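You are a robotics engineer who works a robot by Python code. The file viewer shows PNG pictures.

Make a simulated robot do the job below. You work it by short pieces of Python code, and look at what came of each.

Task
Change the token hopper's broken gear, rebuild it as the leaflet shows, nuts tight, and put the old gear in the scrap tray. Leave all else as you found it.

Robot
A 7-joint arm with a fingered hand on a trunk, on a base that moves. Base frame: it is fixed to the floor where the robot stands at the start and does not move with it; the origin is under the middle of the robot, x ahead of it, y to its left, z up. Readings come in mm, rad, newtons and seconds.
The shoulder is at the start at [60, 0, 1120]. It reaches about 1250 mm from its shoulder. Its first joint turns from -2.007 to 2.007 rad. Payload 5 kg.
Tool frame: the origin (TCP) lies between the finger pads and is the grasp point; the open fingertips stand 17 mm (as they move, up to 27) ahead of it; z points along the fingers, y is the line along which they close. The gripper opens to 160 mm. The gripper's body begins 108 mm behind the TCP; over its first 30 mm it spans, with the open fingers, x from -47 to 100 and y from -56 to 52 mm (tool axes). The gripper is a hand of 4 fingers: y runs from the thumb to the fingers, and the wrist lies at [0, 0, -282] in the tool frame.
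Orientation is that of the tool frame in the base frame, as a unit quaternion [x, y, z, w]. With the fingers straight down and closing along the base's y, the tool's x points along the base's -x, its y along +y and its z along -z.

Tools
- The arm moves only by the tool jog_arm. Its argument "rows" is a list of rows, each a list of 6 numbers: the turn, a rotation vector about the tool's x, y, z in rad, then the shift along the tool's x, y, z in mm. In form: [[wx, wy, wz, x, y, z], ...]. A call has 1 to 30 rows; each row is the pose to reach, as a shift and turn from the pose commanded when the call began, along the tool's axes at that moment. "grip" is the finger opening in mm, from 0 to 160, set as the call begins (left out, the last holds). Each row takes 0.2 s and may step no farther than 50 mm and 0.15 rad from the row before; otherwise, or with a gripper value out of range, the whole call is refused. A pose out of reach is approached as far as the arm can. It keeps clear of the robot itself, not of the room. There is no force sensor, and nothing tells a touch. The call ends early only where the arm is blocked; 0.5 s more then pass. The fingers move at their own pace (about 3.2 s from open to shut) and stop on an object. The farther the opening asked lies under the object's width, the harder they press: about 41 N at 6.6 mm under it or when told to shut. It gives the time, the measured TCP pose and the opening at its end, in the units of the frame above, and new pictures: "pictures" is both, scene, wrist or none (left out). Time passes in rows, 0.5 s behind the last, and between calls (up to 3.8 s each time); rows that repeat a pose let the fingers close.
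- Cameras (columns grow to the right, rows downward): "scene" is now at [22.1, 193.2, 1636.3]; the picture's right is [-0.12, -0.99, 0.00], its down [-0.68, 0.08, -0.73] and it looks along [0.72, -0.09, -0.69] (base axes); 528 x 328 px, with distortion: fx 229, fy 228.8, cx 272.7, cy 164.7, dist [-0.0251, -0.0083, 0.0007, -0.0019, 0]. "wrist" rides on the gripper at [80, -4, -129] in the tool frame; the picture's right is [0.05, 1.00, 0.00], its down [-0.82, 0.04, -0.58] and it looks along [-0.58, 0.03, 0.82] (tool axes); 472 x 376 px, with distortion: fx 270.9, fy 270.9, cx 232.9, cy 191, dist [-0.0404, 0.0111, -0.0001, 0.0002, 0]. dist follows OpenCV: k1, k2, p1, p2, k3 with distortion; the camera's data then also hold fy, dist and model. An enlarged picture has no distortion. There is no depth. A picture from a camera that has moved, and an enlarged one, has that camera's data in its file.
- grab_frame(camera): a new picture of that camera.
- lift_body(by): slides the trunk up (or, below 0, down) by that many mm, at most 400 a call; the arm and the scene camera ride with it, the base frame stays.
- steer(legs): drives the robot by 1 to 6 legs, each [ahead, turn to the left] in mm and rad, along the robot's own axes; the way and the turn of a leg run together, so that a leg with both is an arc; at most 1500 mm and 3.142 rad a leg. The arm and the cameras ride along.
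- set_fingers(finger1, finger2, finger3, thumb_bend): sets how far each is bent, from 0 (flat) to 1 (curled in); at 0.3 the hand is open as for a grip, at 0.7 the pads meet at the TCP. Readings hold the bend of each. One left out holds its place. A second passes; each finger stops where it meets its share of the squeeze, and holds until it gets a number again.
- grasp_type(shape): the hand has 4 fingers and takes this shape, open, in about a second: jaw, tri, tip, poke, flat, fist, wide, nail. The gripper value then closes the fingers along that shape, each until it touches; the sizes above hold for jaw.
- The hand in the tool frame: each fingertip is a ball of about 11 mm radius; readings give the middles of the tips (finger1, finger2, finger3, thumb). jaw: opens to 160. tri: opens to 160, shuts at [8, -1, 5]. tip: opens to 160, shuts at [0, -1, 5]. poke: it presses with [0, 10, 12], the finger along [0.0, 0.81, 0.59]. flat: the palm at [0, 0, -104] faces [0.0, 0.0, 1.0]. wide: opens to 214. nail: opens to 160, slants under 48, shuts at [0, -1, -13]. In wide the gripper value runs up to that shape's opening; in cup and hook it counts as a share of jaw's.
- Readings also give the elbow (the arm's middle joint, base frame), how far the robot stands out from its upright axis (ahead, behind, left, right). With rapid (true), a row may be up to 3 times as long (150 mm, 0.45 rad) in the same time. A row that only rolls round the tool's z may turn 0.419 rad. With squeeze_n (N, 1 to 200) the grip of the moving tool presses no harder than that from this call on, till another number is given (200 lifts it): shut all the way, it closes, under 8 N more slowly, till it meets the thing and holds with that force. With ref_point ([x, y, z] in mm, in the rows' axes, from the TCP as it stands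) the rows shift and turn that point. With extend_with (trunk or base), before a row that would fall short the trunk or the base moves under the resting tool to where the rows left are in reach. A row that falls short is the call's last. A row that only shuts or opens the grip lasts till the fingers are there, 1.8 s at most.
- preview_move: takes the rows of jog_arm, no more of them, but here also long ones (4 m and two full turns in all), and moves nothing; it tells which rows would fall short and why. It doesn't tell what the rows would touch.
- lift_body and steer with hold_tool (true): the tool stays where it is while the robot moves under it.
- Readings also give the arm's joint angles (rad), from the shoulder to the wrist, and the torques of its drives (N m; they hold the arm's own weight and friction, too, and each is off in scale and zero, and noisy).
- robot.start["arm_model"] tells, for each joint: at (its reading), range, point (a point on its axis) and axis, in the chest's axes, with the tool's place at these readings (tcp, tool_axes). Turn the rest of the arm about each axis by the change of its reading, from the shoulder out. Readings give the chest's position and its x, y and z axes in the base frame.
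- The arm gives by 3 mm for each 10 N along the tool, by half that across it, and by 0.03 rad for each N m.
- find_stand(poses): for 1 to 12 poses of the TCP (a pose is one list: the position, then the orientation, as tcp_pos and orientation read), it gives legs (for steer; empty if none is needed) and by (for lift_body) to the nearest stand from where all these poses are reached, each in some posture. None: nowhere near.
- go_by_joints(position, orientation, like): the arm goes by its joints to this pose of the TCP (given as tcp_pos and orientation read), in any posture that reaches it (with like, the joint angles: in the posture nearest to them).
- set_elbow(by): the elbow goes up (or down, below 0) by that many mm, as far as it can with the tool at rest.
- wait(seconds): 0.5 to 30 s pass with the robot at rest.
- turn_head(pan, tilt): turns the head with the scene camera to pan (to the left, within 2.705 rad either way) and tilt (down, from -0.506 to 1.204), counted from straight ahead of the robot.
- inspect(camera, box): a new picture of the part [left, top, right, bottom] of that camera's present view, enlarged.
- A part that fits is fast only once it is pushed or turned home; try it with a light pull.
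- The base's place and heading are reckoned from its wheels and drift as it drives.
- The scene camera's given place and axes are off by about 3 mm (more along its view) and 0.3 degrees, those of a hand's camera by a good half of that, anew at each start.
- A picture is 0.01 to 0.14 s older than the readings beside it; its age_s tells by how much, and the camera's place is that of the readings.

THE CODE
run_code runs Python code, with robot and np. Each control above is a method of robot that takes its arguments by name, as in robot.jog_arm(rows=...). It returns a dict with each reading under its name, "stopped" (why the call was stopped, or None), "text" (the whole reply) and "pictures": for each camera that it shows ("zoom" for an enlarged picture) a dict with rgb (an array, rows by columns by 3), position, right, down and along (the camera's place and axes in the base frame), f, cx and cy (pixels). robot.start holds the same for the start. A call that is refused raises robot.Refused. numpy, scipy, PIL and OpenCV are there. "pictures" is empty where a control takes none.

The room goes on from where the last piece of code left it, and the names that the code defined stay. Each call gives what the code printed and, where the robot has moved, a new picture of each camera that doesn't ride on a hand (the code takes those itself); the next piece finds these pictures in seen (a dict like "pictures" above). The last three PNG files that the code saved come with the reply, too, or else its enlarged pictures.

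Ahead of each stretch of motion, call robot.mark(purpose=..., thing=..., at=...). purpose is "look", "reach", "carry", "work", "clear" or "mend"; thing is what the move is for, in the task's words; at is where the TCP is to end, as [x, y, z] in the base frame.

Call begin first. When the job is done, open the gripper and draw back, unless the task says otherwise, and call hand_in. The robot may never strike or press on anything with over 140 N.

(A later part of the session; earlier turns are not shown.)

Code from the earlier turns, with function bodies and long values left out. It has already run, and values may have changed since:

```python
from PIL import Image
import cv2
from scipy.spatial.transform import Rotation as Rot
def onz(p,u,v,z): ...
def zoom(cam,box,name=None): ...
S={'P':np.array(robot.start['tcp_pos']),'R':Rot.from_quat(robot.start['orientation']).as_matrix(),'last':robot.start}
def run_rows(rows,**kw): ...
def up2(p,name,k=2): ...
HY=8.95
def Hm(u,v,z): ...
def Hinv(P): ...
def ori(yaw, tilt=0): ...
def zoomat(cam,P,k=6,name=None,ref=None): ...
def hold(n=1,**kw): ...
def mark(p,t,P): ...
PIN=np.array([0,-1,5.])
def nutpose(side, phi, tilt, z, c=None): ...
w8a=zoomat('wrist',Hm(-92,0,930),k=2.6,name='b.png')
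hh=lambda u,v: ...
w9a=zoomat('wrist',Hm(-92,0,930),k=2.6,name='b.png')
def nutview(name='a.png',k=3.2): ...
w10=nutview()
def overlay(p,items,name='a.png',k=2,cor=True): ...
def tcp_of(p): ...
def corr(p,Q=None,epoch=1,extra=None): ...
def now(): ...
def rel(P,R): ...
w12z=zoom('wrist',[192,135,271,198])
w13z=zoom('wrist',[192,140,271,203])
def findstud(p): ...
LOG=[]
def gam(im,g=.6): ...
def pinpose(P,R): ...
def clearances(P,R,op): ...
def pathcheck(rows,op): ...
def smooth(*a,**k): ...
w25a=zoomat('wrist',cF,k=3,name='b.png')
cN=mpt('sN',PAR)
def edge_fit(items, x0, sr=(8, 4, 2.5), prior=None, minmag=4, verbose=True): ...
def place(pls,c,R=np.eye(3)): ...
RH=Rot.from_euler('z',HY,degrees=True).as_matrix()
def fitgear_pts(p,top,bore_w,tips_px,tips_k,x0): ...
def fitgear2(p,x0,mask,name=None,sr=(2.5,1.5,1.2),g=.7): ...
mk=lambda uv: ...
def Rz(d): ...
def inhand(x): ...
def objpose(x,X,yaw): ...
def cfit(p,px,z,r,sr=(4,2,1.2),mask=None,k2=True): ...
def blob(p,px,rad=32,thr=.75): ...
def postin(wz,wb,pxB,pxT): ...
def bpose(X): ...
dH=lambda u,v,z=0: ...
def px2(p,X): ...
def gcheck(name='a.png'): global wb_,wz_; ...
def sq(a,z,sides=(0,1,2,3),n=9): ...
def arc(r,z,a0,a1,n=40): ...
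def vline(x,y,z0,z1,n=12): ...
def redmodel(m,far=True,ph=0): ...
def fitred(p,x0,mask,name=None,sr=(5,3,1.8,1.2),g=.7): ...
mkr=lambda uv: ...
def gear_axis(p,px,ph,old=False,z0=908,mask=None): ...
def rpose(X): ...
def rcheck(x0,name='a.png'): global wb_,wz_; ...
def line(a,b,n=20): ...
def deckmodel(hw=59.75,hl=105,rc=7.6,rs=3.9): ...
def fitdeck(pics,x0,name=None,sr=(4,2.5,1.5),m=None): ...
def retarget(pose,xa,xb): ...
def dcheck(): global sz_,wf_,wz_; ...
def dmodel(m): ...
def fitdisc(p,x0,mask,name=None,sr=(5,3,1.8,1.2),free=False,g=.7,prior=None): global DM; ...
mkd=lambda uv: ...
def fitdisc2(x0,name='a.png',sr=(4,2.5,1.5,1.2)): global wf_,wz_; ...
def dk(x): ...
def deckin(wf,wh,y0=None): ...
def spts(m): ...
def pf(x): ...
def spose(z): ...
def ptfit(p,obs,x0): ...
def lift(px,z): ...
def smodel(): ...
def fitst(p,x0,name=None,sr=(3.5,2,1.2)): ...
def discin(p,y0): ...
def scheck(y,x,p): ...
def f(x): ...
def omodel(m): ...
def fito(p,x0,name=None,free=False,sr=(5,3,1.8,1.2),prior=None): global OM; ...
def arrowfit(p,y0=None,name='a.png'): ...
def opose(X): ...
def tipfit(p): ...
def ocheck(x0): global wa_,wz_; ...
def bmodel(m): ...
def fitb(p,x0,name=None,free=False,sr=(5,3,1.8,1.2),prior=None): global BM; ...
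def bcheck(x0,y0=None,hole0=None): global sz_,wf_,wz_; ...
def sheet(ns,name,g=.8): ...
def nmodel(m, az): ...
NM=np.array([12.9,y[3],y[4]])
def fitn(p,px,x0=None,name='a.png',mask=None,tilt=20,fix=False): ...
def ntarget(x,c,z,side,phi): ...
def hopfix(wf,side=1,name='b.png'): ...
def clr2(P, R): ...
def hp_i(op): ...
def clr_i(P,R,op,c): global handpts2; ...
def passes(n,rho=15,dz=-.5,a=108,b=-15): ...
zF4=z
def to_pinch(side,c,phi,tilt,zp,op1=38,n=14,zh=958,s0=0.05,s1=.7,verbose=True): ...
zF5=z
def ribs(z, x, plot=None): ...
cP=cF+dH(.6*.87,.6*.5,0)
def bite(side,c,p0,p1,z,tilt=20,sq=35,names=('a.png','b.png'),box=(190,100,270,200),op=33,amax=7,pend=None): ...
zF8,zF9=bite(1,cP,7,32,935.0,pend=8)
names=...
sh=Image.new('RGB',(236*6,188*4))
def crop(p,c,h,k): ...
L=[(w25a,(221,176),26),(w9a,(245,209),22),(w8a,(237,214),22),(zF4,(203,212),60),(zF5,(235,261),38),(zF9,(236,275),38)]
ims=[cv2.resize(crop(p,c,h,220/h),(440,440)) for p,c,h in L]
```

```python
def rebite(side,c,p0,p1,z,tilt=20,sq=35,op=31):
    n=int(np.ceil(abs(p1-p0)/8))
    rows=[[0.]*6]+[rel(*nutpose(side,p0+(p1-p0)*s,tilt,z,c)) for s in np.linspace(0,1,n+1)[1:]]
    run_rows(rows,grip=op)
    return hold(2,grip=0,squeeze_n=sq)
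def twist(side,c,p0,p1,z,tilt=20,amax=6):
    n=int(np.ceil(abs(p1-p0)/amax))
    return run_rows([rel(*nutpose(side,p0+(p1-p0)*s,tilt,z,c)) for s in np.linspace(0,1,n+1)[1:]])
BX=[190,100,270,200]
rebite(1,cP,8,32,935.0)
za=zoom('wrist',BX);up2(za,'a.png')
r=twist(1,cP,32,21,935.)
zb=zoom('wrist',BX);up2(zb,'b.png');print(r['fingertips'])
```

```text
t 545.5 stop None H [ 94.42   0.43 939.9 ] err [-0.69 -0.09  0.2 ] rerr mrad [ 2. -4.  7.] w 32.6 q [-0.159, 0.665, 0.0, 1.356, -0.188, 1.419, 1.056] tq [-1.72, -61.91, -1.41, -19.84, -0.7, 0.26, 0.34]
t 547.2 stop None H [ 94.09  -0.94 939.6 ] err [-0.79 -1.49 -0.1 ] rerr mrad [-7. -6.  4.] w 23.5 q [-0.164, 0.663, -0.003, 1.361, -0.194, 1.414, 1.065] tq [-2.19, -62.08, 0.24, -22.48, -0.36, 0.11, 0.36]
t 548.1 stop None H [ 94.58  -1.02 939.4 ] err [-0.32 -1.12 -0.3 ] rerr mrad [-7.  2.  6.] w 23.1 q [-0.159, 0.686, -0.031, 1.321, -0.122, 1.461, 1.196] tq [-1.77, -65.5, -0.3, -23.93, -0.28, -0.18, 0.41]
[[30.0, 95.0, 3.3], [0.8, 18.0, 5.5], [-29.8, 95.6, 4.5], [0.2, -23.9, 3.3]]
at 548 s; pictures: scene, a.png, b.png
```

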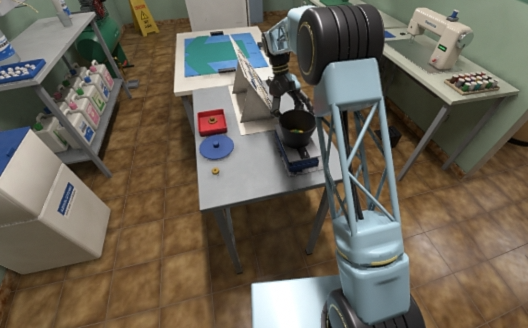

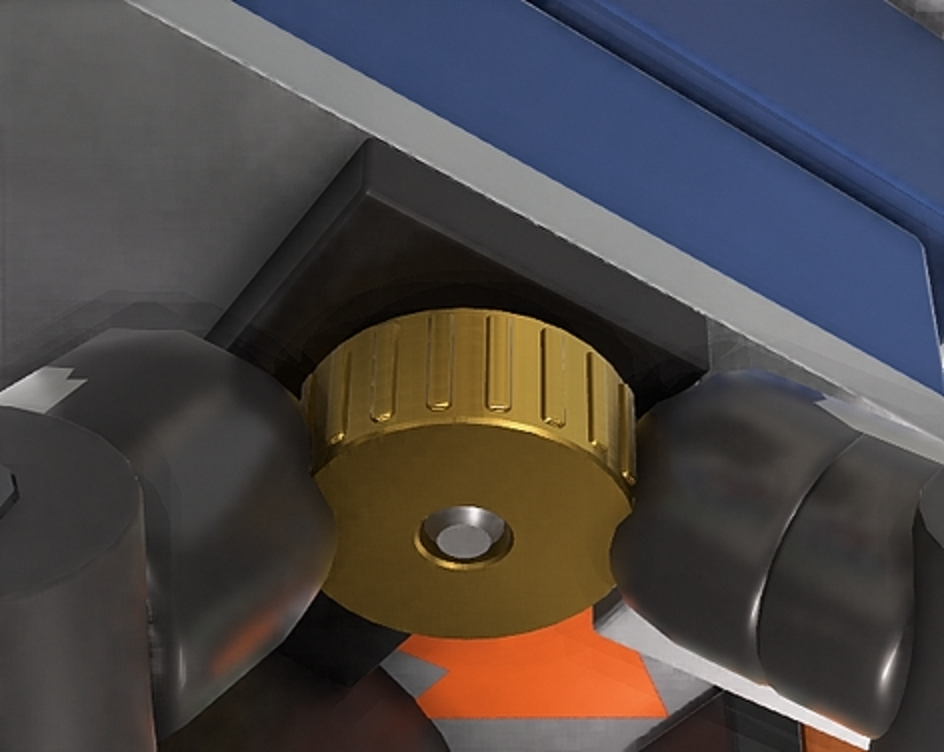

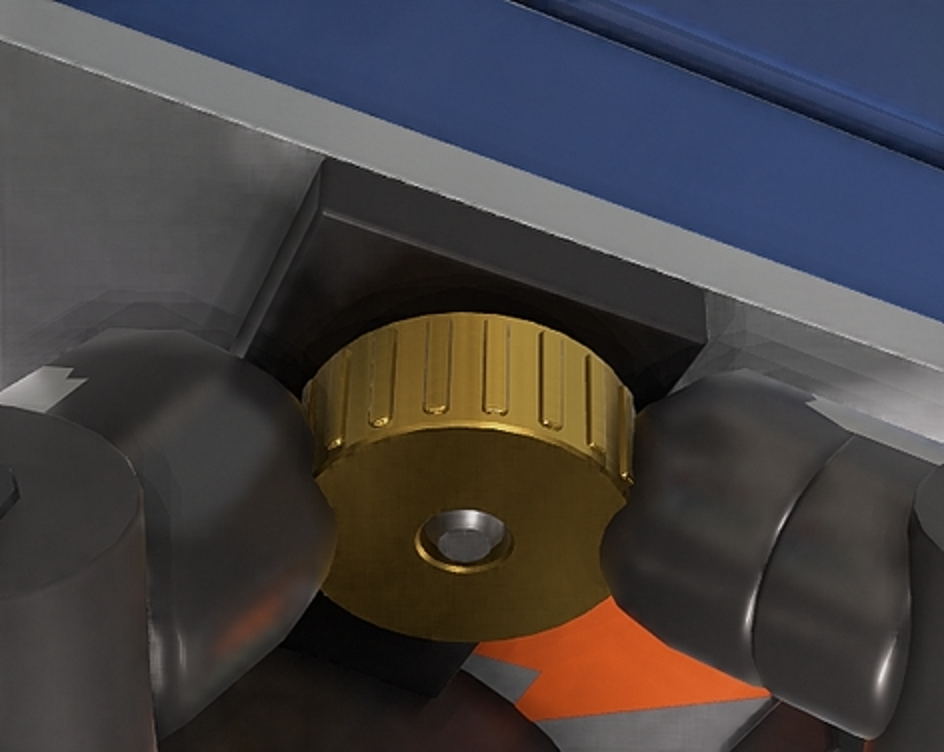

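```python
r=twist(1,cP,21,8,935.)
zc=zoom('wrist',BX);up2(zc,'b.png');print(r['fingertips'])
```

```text
t 549.2 stop None H [ 94.3   -1.48 939.6 ] err [-0.47 -1.17 -0.1 ] rerr mrad [-3. -2. 10.] w 23.2 q [-0.15, 0.698, -0.063, 1.3, -0.038, 1.487, 1.36] tq [-2.1, -63.53, -0.84, -22.37, -0.16, 0.46, 0.54]
[[30.4, 95.2, 5.6], [0.8, 18.0, 5.5], [-29.8, 95.6, 4.5], [0.2, -23.9, 3.3]]
at 549 s; pictures: scene, b.png
```

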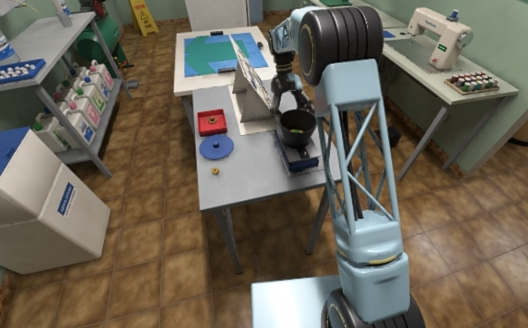

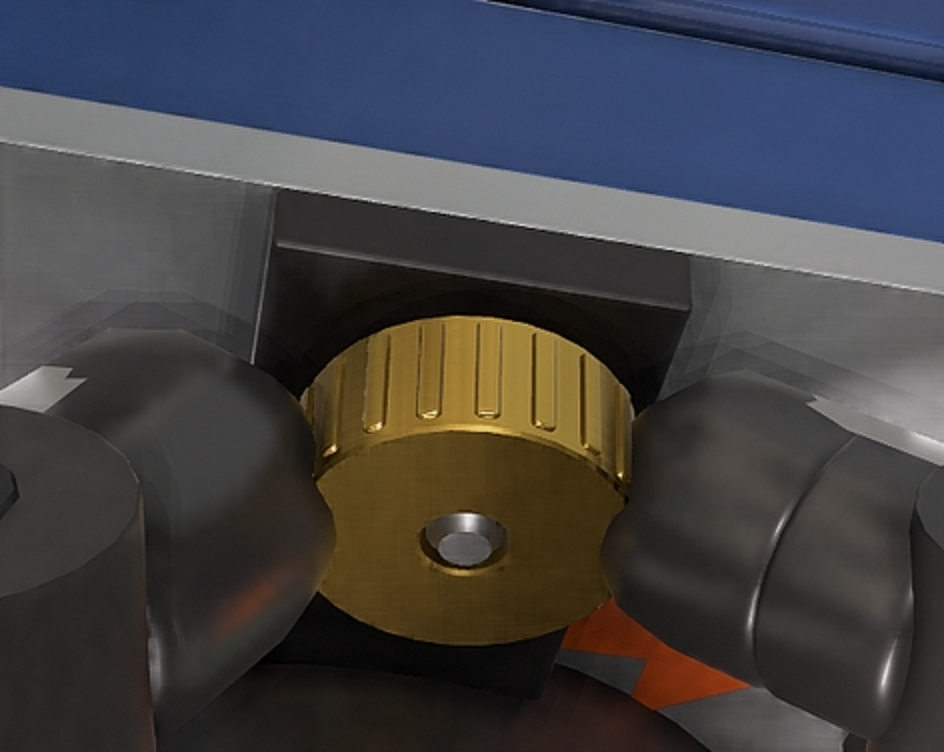

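```python
rebite(1,cP,8,32,935.0)
za=zoom('wrist',BX);up2(za,'a.png')
r=twist(1,cP,32,20,935.)
zb=zoom('wrist',BX);up2(zb,'b.png');print(r['fingertips'])
```

```text
t 551.1 stop None H [ 95.47  -1.17 939.3 ] err [ 0.61 -1.49 -0.4 ] rerr mrad [1. 2. 5.] w 32.0 q [-0.166, 0.668, -0.01, 1.351, -0.182, 1.424, 1.049] tq [-0.87, -59.41, -1.07, -19.39, -0.54, 0.23, 0.41]
t 552.8 stop None H [ 95.52  -0.87 938.8 ] err [ 0.61 -1.19 -0.9 ] rerr mrad [-9. -3. -4.] w 22.9 q [-0.173, 0.667, -0.016, 1.354, -0.187, 1.417, 1.065] tq [-0.99, -61.82, -0.69, -20.03, -0.82, 0.14, 0.19]
t 553.8 stop None H [ 96.11  -1.58 938.4 ] err [ 1.28 -1.38 -1.3 ] rerr mrad [-4.  1.  4.] w 22.3 q [-0.164, 0.686, -0.044, 1.319, -0.11, 1.463, 1.206] tq [-1.71, -64.09, -2.0, -20.99, -0.55, 0.11, 0.41]
[[30.1, 94.5, 5.0], [-0.5, 17.2, 5.3], [-29.8, 94.9, 5.0], [-0.1, -23.9, 2.6]]
at 554 s; pictures: scene, a.png, b.png
```

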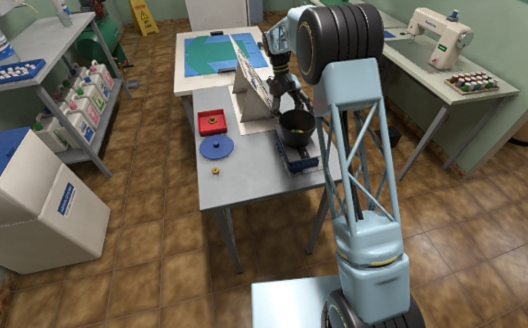

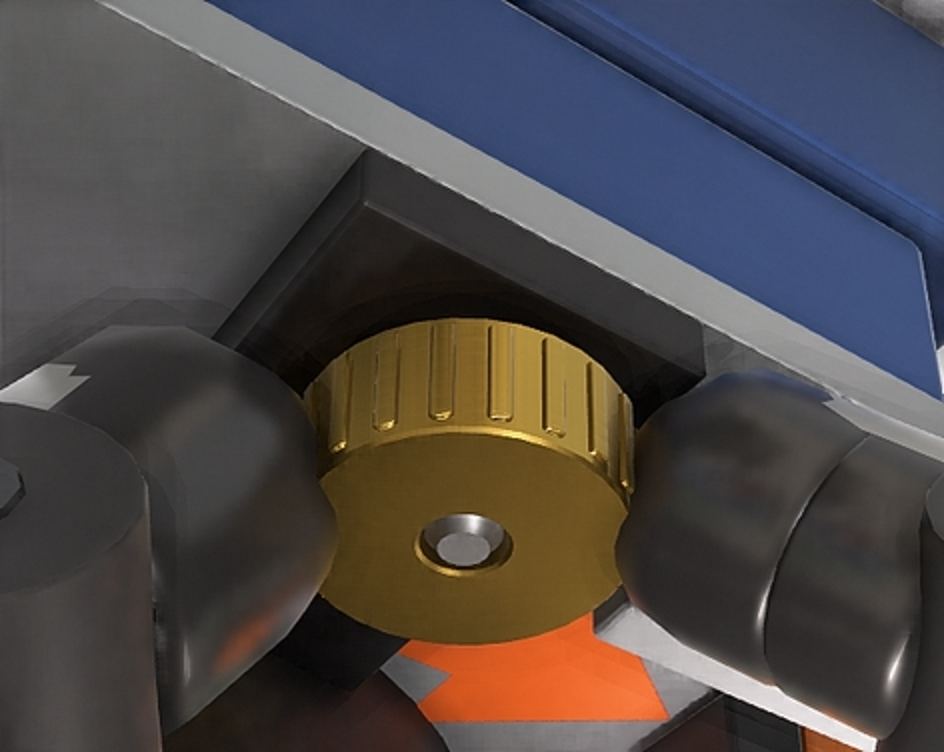

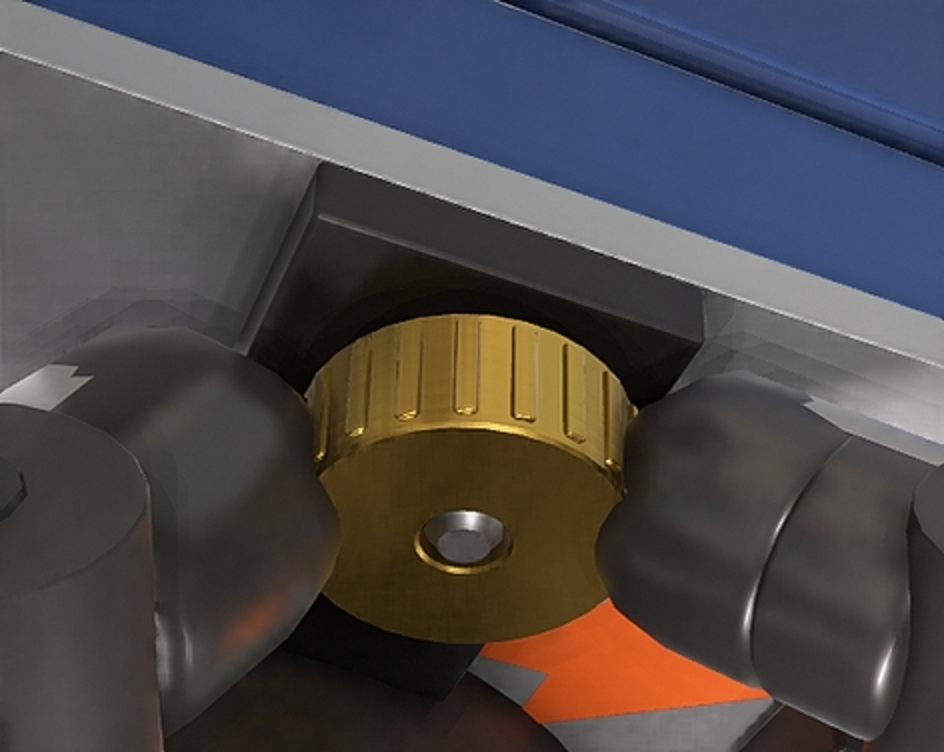

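```python
r=run_rows([rel(*nutpose(1,ph,20,935.,cP)) for ph in (18,14,9)],grip=0,squeeze_n=45)
zc=zoom('wrist',BX);up2(zc,'b.png');print(r['fingertips'])
```

```text
t 555.1 stop None H [ 96.26  -1.91 938.6 ] err [ 1.52 -1.3  -1.1 ] rerr mrad [-2. -1. 11.] w 22.4 q [-0.155, 0.696, -0.07, 1.3, -0.038, 1.485, 1.34] tq [-1.47, -67.55, -1.33, -23.43, -0.17, 0.9, 0.26]
[[30.1, 94.5, 5.0], [-0.5, 17.2, 5.3], [-29.8, 94.9, 5.0], [-0.3, -22.7, 2.8]]
at 555 s; pictures: scene, b.png
```

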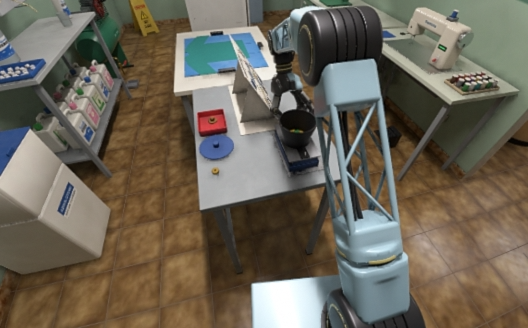

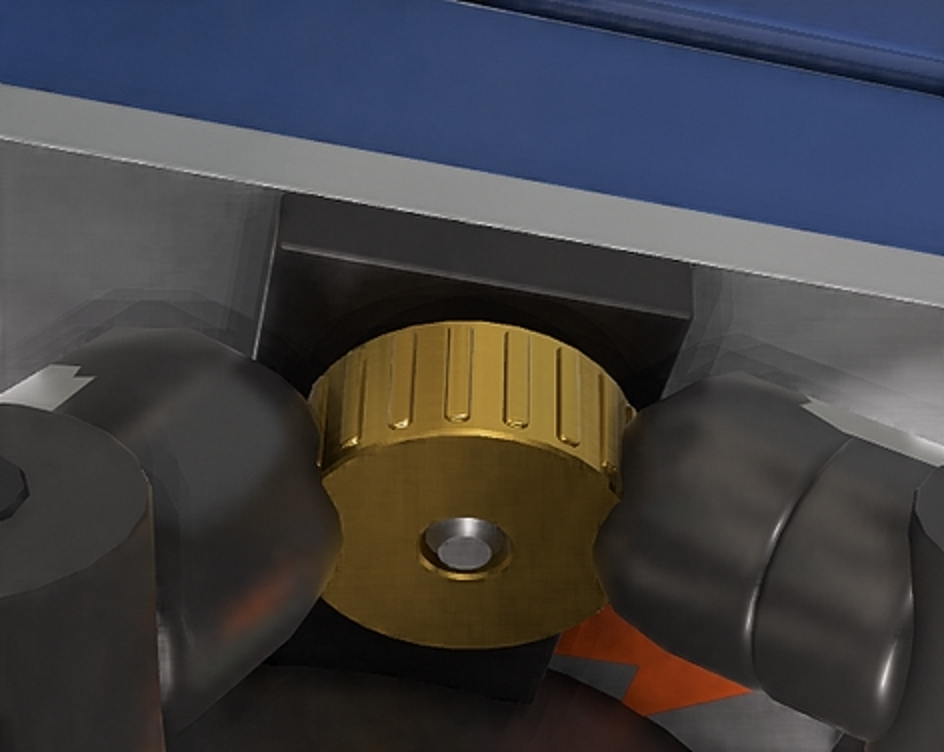

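```python
rows=[[0.]*6]+[rel(*nutpose(1,ph,20,935.,cP)) for ph in (16.5,24,31.5)]
r=run_rows(rows,grip=31)
def tipzoom(c,k=6):
    return zoomat('wrist',np.r_[c[:2],937.7],k=k)
zG=zoom('wrist',BX);up2(zG,'b.png')
L=[(w25a,(221,176),26),(zF5,(235,261),38),(zG,(233,268),38)]
ims=[cv2.resize(crop(p,c,h,220/h),(440,440)) for p,c,h in L]
Image.fromarray(np.hstack(ims)).save('a.png')
```

```text
t 557.7 stop None H [ 95.5   -0.97 940.2 ] err [ 0.61 -1.28  0.5 ] rerr mrad [ 1.  1. -4.] w 31.5 q [-0.171, 0.668, -0.023, 1.351, -0.169, 1.424, 1.058] tq [-1.55, -61.1, -1.35, -20.4, -0.58, 0.51, 0.35]
at 558 s; pictures: scene, b.png, a.png
```

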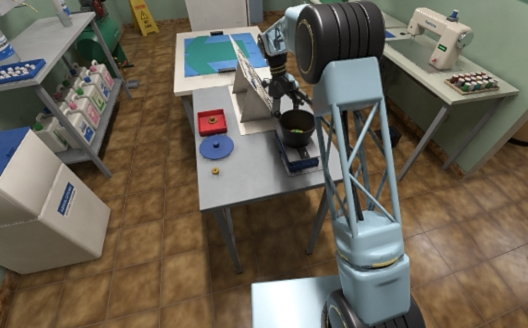

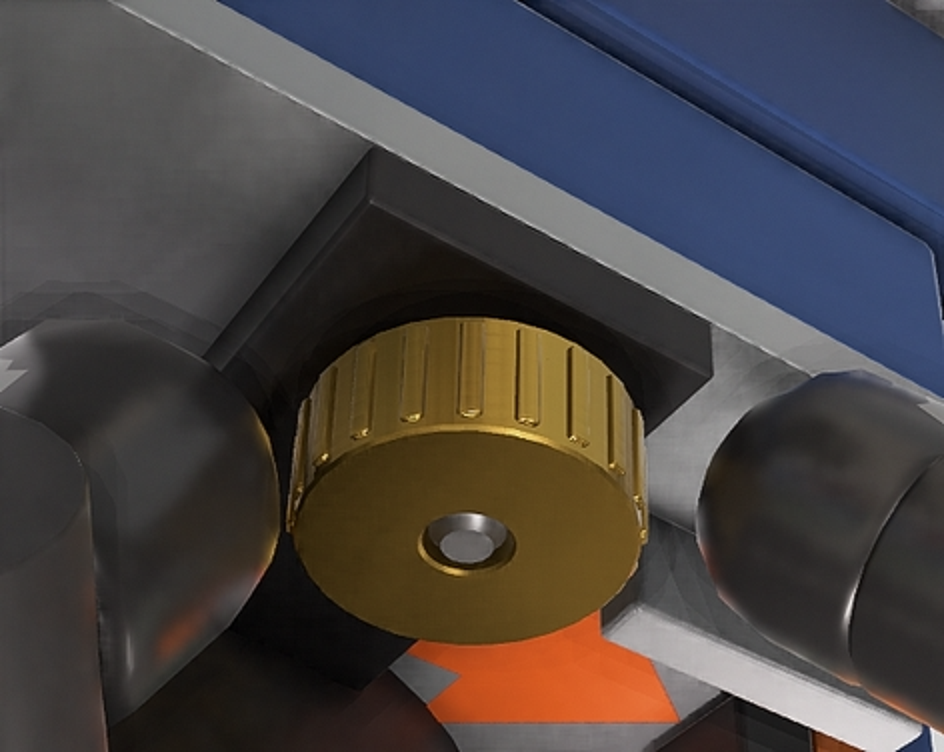

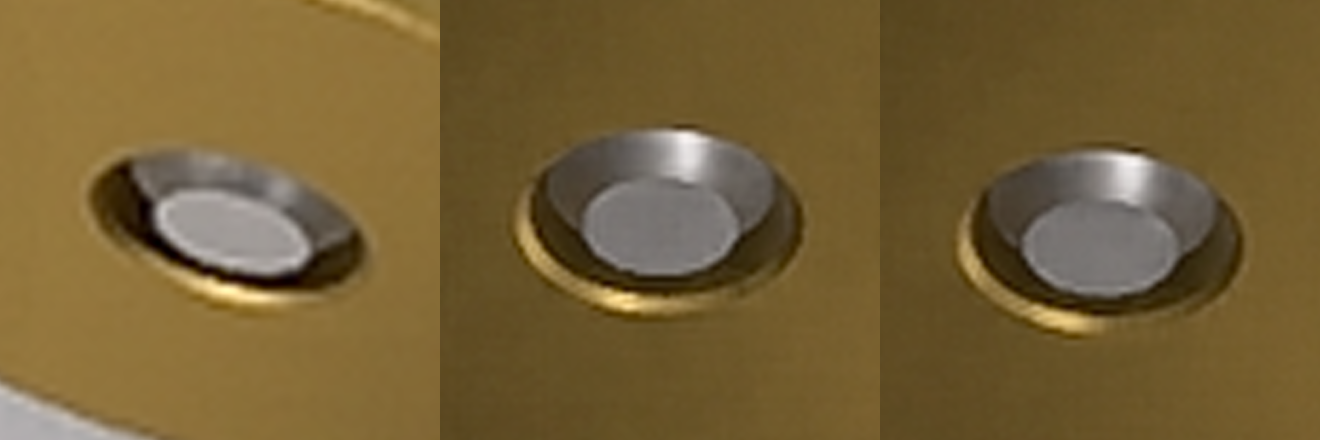

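```python
import linecache
print(len(LOG))
def tipcrop(p,u=None,v=None):
    if u is None: u,v=findstud(p)
    q=corr(p);d=np.linalg.norm(q['position']-np.r_[cN[:2],937.7]);h=5.2*p['f']/d
    el=np.degrees(np.arcsin((q['position'][2]-937.7)/d))
    im=cv2.resize(crop(p,(u,v),h,220/h),(440,440)).copy();cv2.putText(im,'el %.0f'%el,(5,20),0,.7,(255,0,0),2);return im
ims=[tipcrop(w10,230,204),tipcrop(w12z,232,197),tipcrop(w13z,235,187)]+[tipcrop(p) for p in LOG[:6]]
Image.fromarray(np.vstack([np.hstack(ims[i:i+3]) for i in (0,3,6)])).save('a.png')
```

```text
17
at 558 s; pictures: a.png
```

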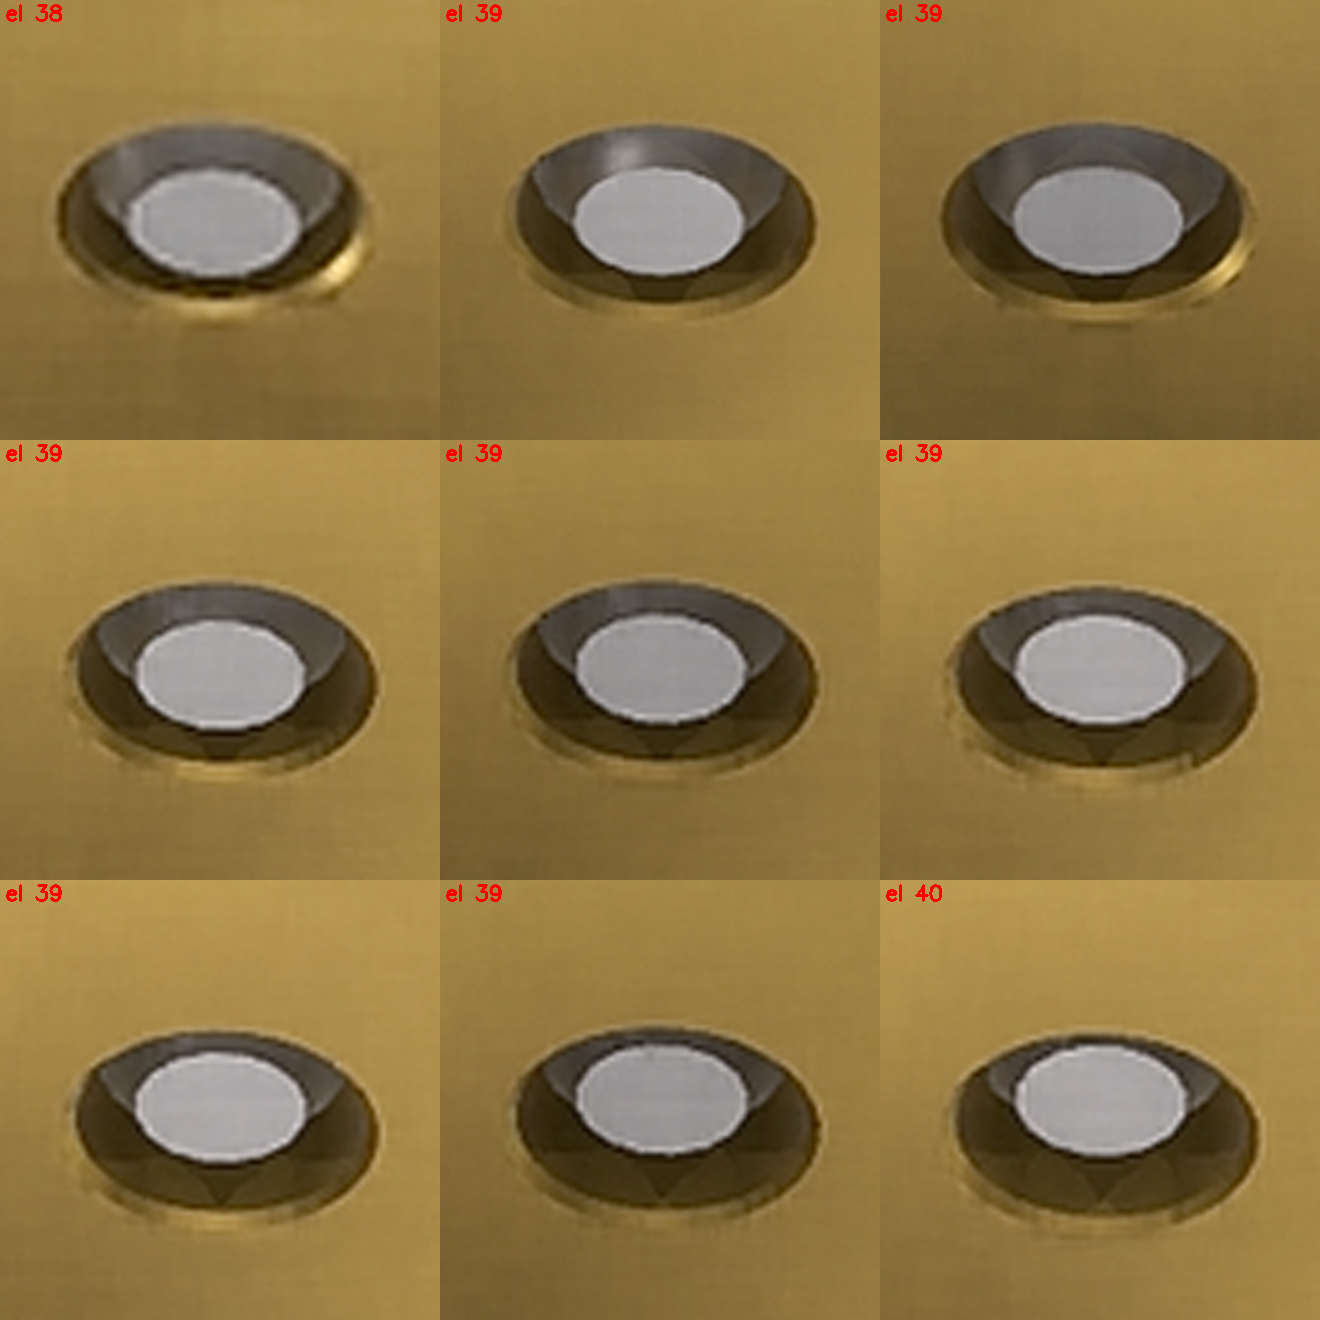

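```python
r=hold(3,grip=0,squeeze_n=45)
za=zoom('wrist',BX);up2(za,'a.png');print(r['fingertips'])
r=twist(1,cP,31.5,19.5,935.)
zb=zoom('wrist',BX);up2(zb,'b.png');print(r['fingertips'])
```

```text
t 559.4 stop None H [ 93.86  -0.49 938.1 ] err [-1.09 -1.08 -1.6 ] rerr mrad [-14.  -2.   3.] w 20.9 q [-0.164, 0.665, -0.002, 1.358, -0.194, 1.419, 1.073] tq [0.9, -62.65, -1.7, -23.57, -0.81, -0.62, 0.18]
[[30.3, 102.0, 1.8], [0.7, 18.5, 5.6], [-30.2, 106.5, -0.9], [-0.2, -23.4, 3.2]]
t 560.2 stop None H [ 95.7  -1.  938.3] err [ 0.78 -0.86 -1.4 ] rerr mrad [-1. -3. -1.] w 20.9 q [-0.154, 0.684, -0.031, 1.323, -0.11, 1.457, 1.218] tq [0.86, -63.0, -1.43, -22.92, -1.4, -0.2, 0.32]
[[29.6, 95.4, 4.1], [0.3, 18.5, 4.8], [-29.9, 97.2, 3.7], [-0.2, -23.4, 3.2]]
at 560 s; pictures: scene, a.png, b.png
```

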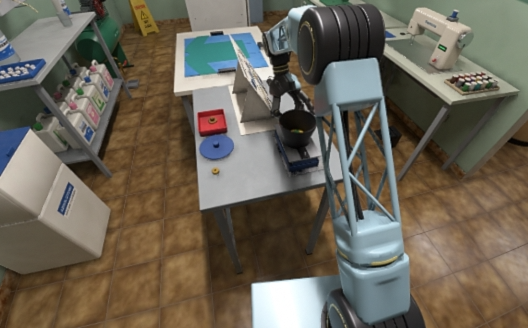

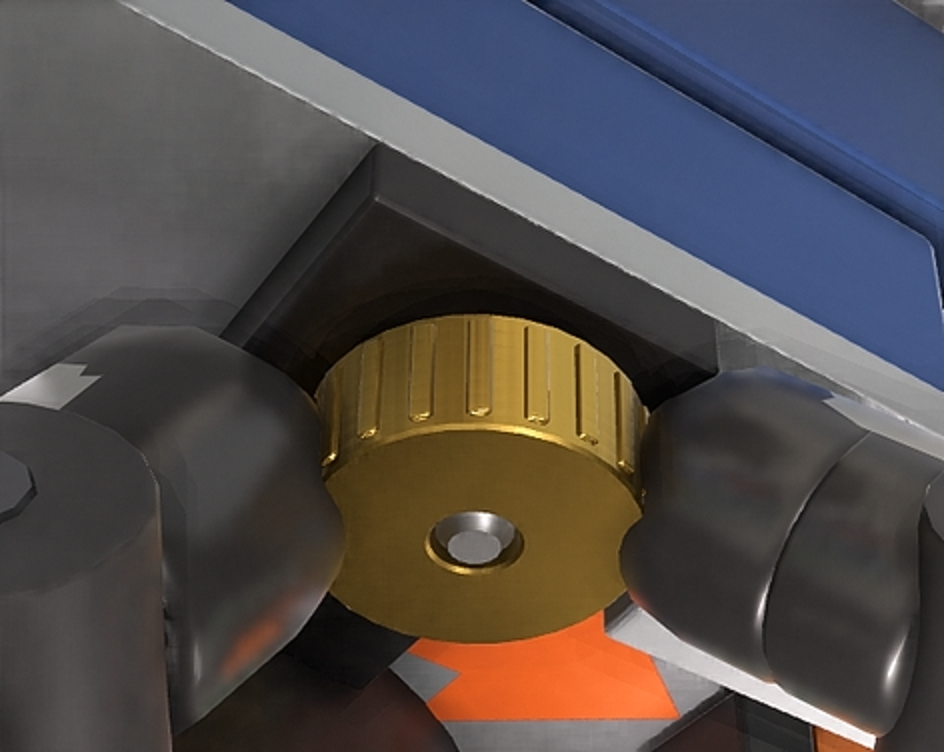

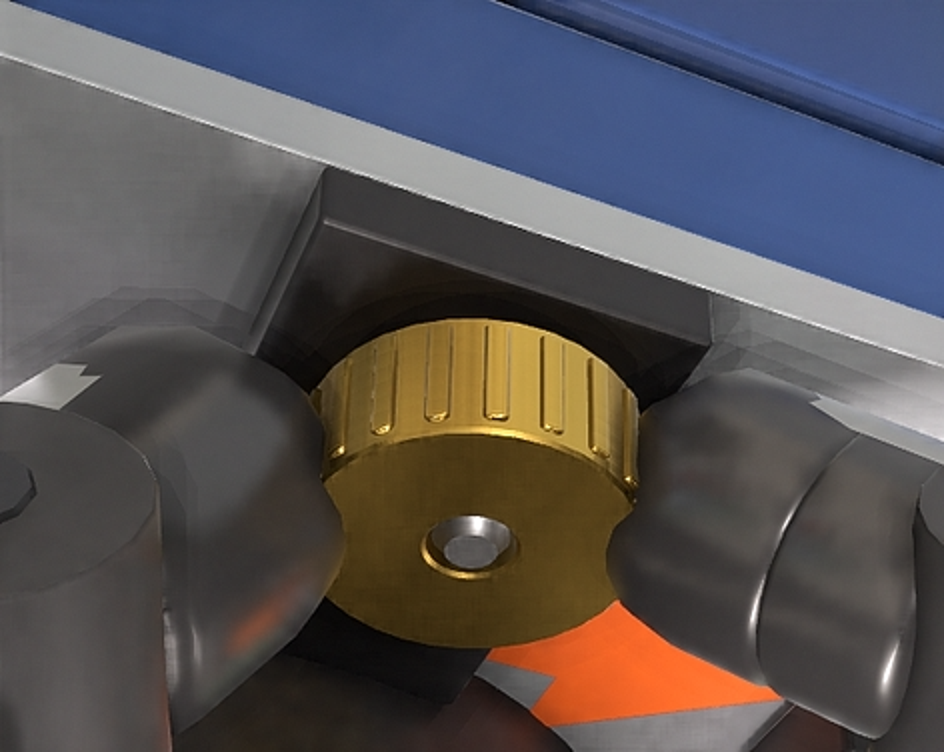

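```python
r=twist(1,cP,19.5,9,935.)
zc=zoom('wrist',BX);up2(zc,'b.png');print(r['fingertips'])
```

```text
t 560.9 stop None H [ 96.14  -1.38 938.3 ] err [ 1.32 -0.8  -1.4 ] rerr mrad [-3.  1.  7.] w 21.1 q [-0.15, 0.696, -0.058, 1.302, -0.045, 1.482, 1.351] tq [0.68, -63.61, -2.76, -22.89, -1.01, 0.49, 0.55]
[[29.6, 95.4, 4.1], [0.3, 18.5, 4.8], [-30.1, 94.9, 6.0], [-0.2, -23.4, 3.2]]
at 561 s; pictures: scene, b.png
```

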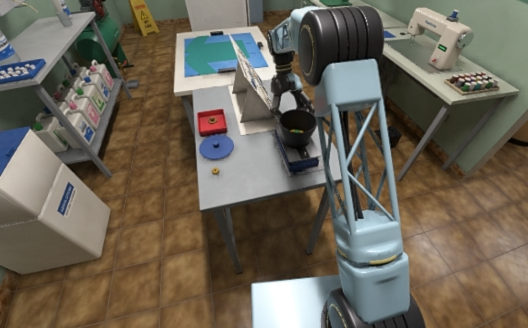

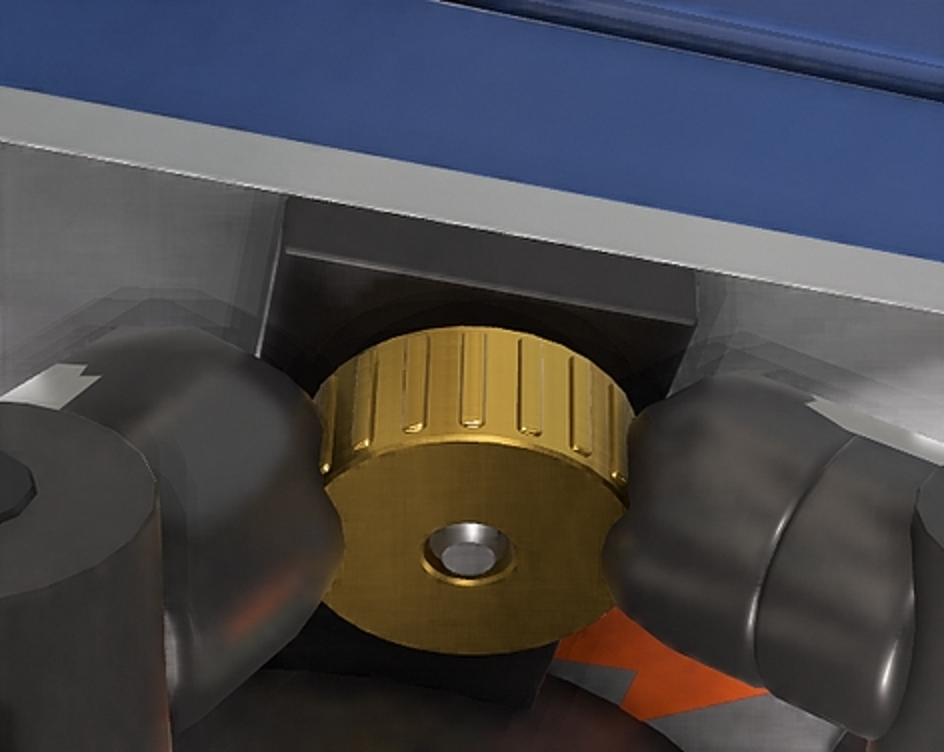

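```python
def clr3(P,R):
    d=clearances(P,R,22);d2=clr2(P,R);return dict(bowl=d['bowl'],idle=d2['bowl'],deck=d['deck'])
for t in (8,12,16,20):
    print(t,[(ph,list(clr3(*nutpose(-1,ph,t,940,cN)).values())) for ph in (34,24,12,0,-12,-24)])
    print('   hi',[(ph,list(clr3(*nutpose(-1,ph,t,962,cN)).values())) for ph in (34,24,12,0,-12,-24)])
NA=Hm(-33.6,321.7,866)
sN=zoomat('scene',NA,6,'a.png')
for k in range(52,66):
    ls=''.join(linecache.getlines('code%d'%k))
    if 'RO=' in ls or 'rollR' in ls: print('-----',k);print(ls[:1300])
```

```text
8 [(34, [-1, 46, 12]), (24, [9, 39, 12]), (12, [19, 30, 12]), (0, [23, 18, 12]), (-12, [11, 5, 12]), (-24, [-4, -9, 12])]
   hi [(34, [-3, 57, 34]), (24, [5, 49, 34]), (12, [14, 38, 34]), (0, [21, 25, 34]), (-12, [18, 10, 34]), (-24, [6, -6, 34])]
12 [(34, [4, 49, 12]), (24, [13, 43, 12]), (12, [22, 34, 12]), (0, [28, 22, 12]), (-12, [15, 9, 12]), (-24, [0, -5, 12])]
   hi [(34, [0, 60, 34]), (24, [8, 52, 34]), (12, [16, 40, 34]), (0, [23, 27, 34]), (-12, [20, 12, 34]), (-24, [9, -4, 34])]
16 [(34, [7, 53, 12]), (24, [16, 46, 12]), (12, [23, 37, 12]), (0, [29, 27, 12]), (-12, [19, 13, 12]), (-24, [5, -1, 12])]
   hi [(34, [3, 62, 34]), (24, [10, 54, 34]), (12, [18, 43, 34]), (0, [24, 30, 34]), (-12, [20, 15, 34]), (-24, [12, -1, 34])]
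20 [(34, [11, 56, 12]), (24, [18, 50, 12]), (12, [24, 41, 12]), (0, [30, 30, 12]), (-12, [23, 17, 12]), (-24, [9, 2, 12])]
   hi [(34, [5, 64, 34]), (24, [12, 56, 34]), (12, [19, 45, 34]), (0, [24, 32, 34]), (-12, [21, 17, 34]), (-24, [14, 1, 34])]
at 561 s; pictures: a.png
```

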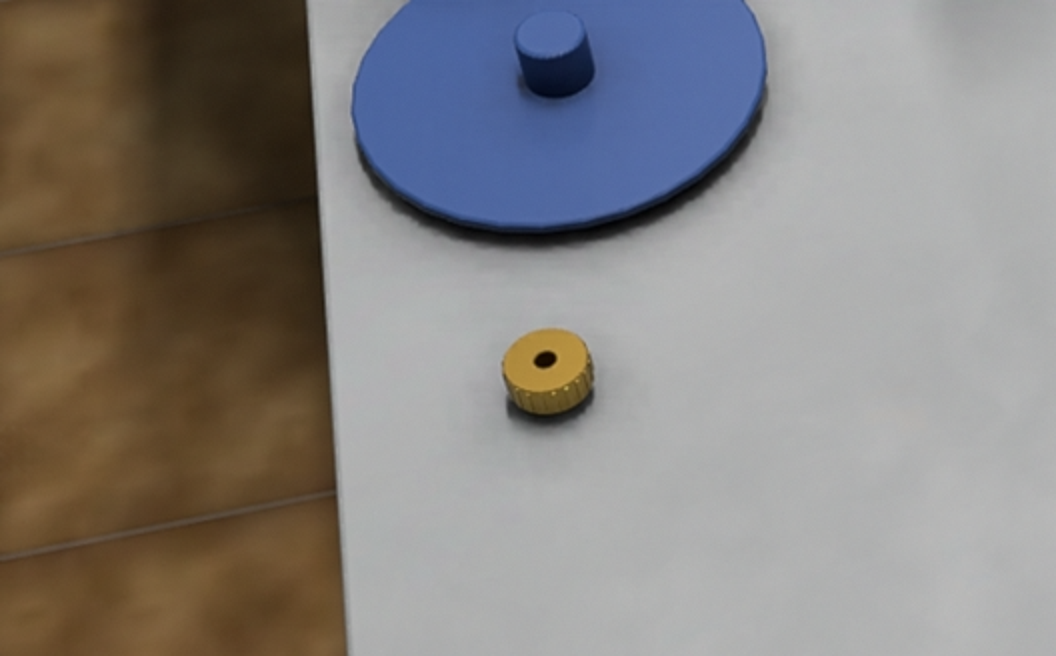

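```python
NA=onz(corr(sN),*hh(545,359),866);print(Hinv(NA))
RNN=ori(HY+10,12)
NAp=np.r_[NA[:2],864.8]
wps=[nutpose(1,14,20,950,cP),(nutpose(1,16,17,1000,cP+dH(6,-4,0))),(Hm(70,0,1052),ori(HY-150,10)),(Hm(-10,110,1058),ori(HY-75,6)),(Hm(-36,260,985),ori(HY-5,10)),pinpose(NAp+[0,0,60],RNN),pinpose(NAp+[0,0,24],RNN)]
rows=[[0.]*6]+smooth(wps,42,.145,30,12);print(len(rows),pathcheck(rows,38))
for l in rows:
    l=np.array(l);P=S['P']+S['R']@l[3:];R=S['R']@Rot.from_rotvec(l[:3]).as_matrix();print(Hinv(P).round(),clearances(P,R,38))
```

```text
[-33.54 321.78 866.  ]
28 {'bowl': 11, 'leaf': 8, 'rib': 4, 'sens': 25, 'deck': 7}
[ 95.  -0. 940.] {'bowl': 29, 'leaf': 29, 'rib': 4, 'sens': 25, 'deck': 7}
[ 95.  -0. 947.] {'bowl': 27, 'leaf': 33, 'rib': 9, 'sens': 28, 'deck': 14}
[ 97.  -1. 968.] {'bowl': 20, 'leaf': 41, 'rib': 28, 'sens': 36, 'deck': 35}
[  97.   -3. 1002.] {'bowl': 11, 'leaf': 56, 'rib': 61, 'sens': 59, 'deck': 69}
[  83.   -2. 1032.] {'bowl': 13, 'leaf': 82, 'rib': 88, 'sens': 81, 'deck': 99}
[  70.    5. 1046.] {'bowl': 27, 'leaf': 84, 'rib': 102, 'sens': 95, 'deck': 113}
[  60.   15. 1052.] {'bowl': 32, 'leaf': 71, 'rib': 109, 'sens': 104, 'deck': 118}
[  51.   26. 1053.] {'bowl': 33, 'leaf': 61, 'rib': 113, 'sens': 111, 'deck': 120}
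[  43.   38. 1054.] {'bowl': 33, 'leaf': 62, 'rib': 119, 'sens': 119, 'deck': 121}
[  34.   49. 1055.] {'bowl': 34, 'leaf': 73, 'rib': 126, 'sens': 129, 'deck': 121}
[  26.   61. 1055.] {'bowl': 35, 'leaf': 52, 'rib': 135, 'sens': 140, 'deck': 122}
[  17.   73. 1056.] {'bowl': 37, 'leaf': 27, 'rib': 146, 'sens': 151, 'deck': 123}
[   8.   85. 1057.] {'bowl': 41, 'leaf': 8, 'rib': 157, 'sens': 164, 'deck': 125}
[   0.   97. 1057.] {'bowl': 46, 'leaf': 17, 'rib': 171, 'sens': 177, 'deck': 129}
[  -7.  110. 1054.] {'bowl': 50, 'leaf': 20, 'rib': 184, 'sens': 191, 'deck': 129}
[ -12.  125. 1050.] {'bowl': 55, 'leaf': 25, 'rib': 197, 'sens': 202, 'deck': 128}
[ -16.  142. 1043.] {'bowl': 61, 'leaf': 50, 'rib': 211, 'sens': 209, 'deck': 127}
[ -18.  159. 1034.] {'bowl': 70, 'leaf': 77, 'rib': 217, 'sens': 217, 'deck': 127}
[ -21.  176. 1026.] {'bowl': 79, 'leaf': 103, 'rib': 223, 'sens': 226, 'deck': 129}
[ -24.  193. 1017.] {'bowl': 87, 'leaf': 127, 'rib': 231, 'sens': 234, 'deck': 133}
[ -27.  210. 1009.] {'bowl': 96, 'leaf': 148, 'rib': 239, 'sens': 243, 'deck': 139}
[ -30.  228. 1001.] {'bowl': 102, 'leaf': 160, 'rib': 247, 'sens': 250, 'deck': 146}
[-33. 245. 992.] {'bowl': 110, 'leaf': 165, 'rib': 254, 'sens': 257, 'deck': 154}
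[-35. 267. 978.] {'bowl': 123, 'leaf': 169, 'rib': 261, 'sens': 267, 'deck': 162}
[-35. 296. 954.] {'bowl': 146, 'leaf': 183, 'rib': 273, 'sens': 284, 'deck': 173}
[-35. 319. 928.] {'bowl': 169, 'leaf': 200, 'rib': 285, 'sens': 299, 'deck': 184}
[-35. 323. 905.] {'bowl': 178, 'leaf': 210, 'rib': 285, 'sens': 301, 'deck': 182}
[-35. 323. 894.] {'bowl': 180, 'leaf': 214, 'rib': 285, 'sens': 301, 'deck': 180}
at 561 s; pictures: none, as the robot has not moved
```

```python
wps=[nutpose(1,12,20,950,cP),(nutpose(1,10,17,1000,cP+dH(10,-6,0))),(Hm(65,-5,1056),ori(HY-152,10)),(Hm(-45,80,1058),ori(HY-78,6)),(Hm(-42,255,985),ori(HY-5,10)),pinpose(NAp+[0,0,60],RNN),pinpose(NAp+[0,0,24],RNN)]
rows=[[0.]*6]+smooth(wps,42,.145,30,12);print(len(rows),pathcheck(rows[2:],38))
print(robot.preview_move(rows=rows)['text'])
```

```text
28 {'bowl': 12, 'leaf': 38, 'rib': 35, 'sens': 40, 'deck': 42}
every row is in reach
fingertips at the last pose, as now bent (base frame): [[375.0, 433.0, 883.0], [428.0, 370.0, 888.0], [430.0, 453.0, 894.0], [442.0, 332.0, 890.0]]
at 561 s; pictures: scene
```

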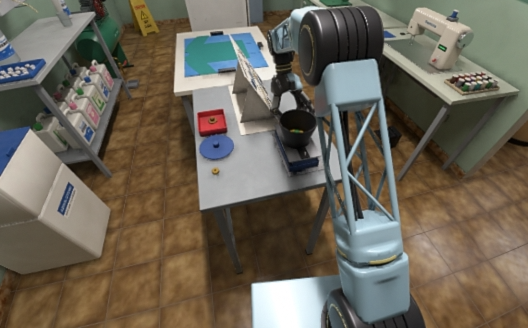

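```python
mark('reach','near nut',pinpose(NAp,RNN)[0])
r=run_rows(rows,grip=38,squeeze_n=20)
w130z=nutview('a.png');print(r['fingertips'])
s130=zoomat('scene',Hm(40,0,950),5,'b.png')
```

```text
t 567.8 stop None H [-34.79 321.75 894.5 ] err [ 0.08 -0.83  0.81] rerr mrad [-2.  2.  4.] w 39.3 q [-0.246, 0.367, 0.461, 2.0, -0.382, 0.646, -0.965] tq [-1.73, -41.89, 2.93, -16.85, -0.24, -0.59, 0.24]
[[29.7, 124.2, -15.1], [0.1, 29.8, 5.6], [-30.0, 125.1, -15.0], [0.4, -31.8, 4.0]]
at 568 s; pictures: scene, a.png, b.png
```

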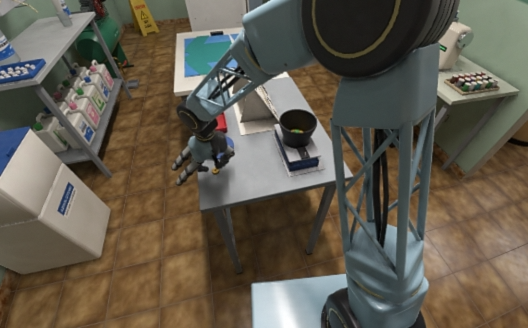

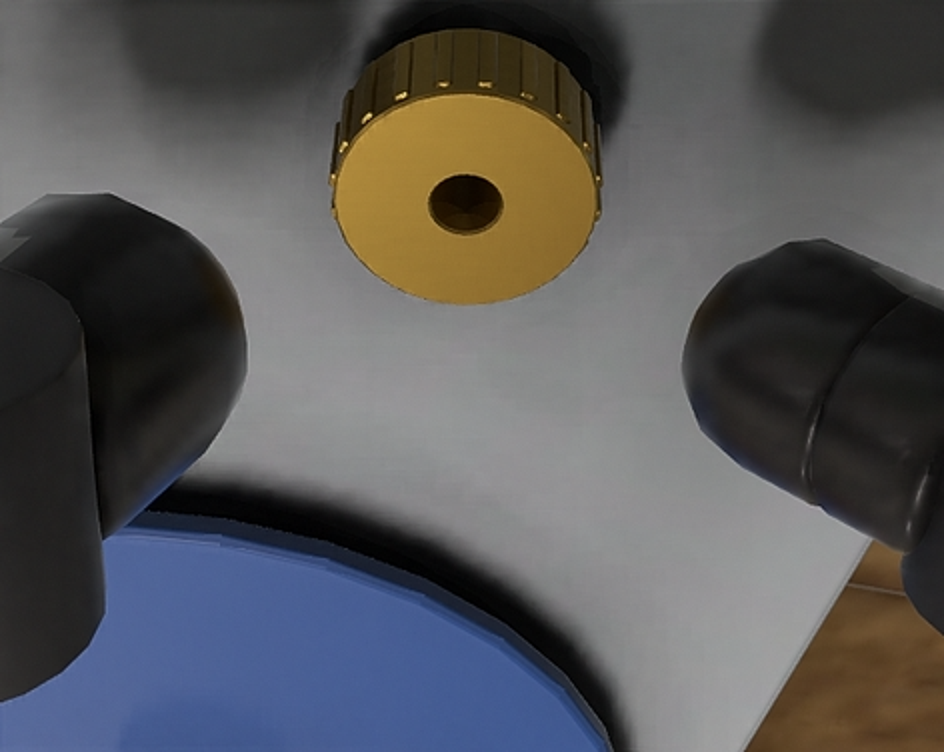

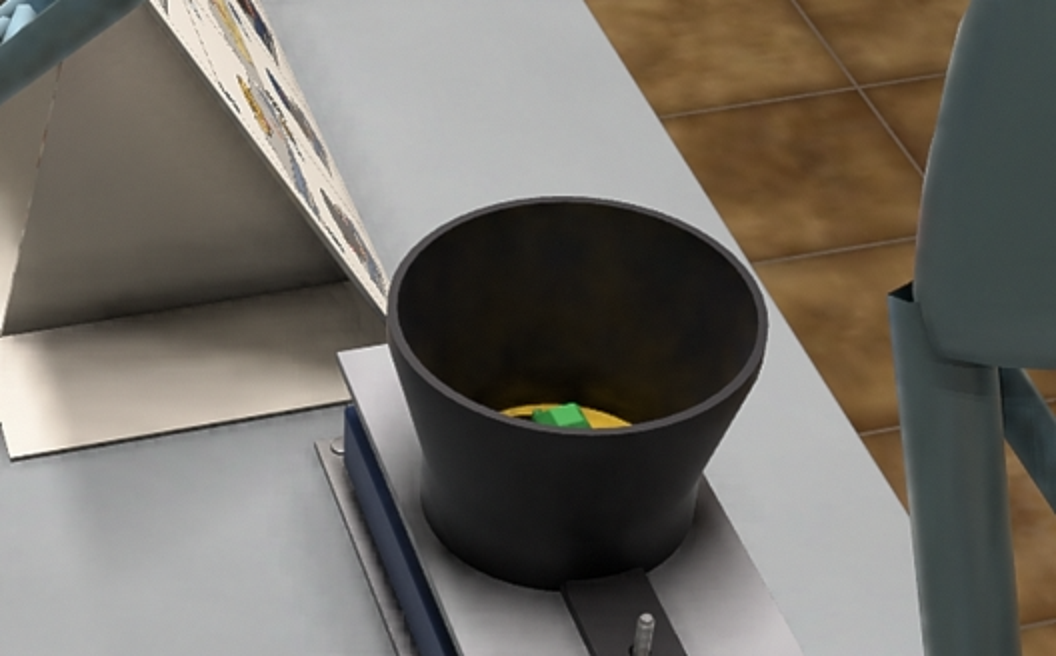

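```python
q=corr(w130z);c0=onz(q,*hh(465,204),866);az=np.degrees(np.arctan2(*(q['position']-c0)[[1,0]]))
y=edge_fit([(q,lambda x:place(nmodel(NM,az),x[:3]),None)],list(c0),sr=(4,2.5,1.3))
overlay(w130z,[(p_,(255,0,0)) for p_ in place(nmodel(NM,az),y[:3])],'a.png')
Pt,Rt=tcp_of(w130z);dN=y[:3]-(Pt+Rt@PIN);print('nut',Hinv(y[:3]),'c0',Hinv(c0),'nut-pinch',RH.T@dN,'pinch',Hinv(Pt+Rt@PIN),'cmd',Hinv(S['P']+S['R']@PIN),NM)
```

```text
fit [431.69 352.29 868.25] n [121] med 0.22
nut [-36.44 321.1  868.25] c0 [-34.78 321.43 866.  ] nut-pinch [ -0.55   0.7  -21.37] pinch [-35.89 320.4  889.62] cmd [-33.54 321.78 888.8 ] [12.9   3.53 10.74]
at 568 s; pictures: a.png
```

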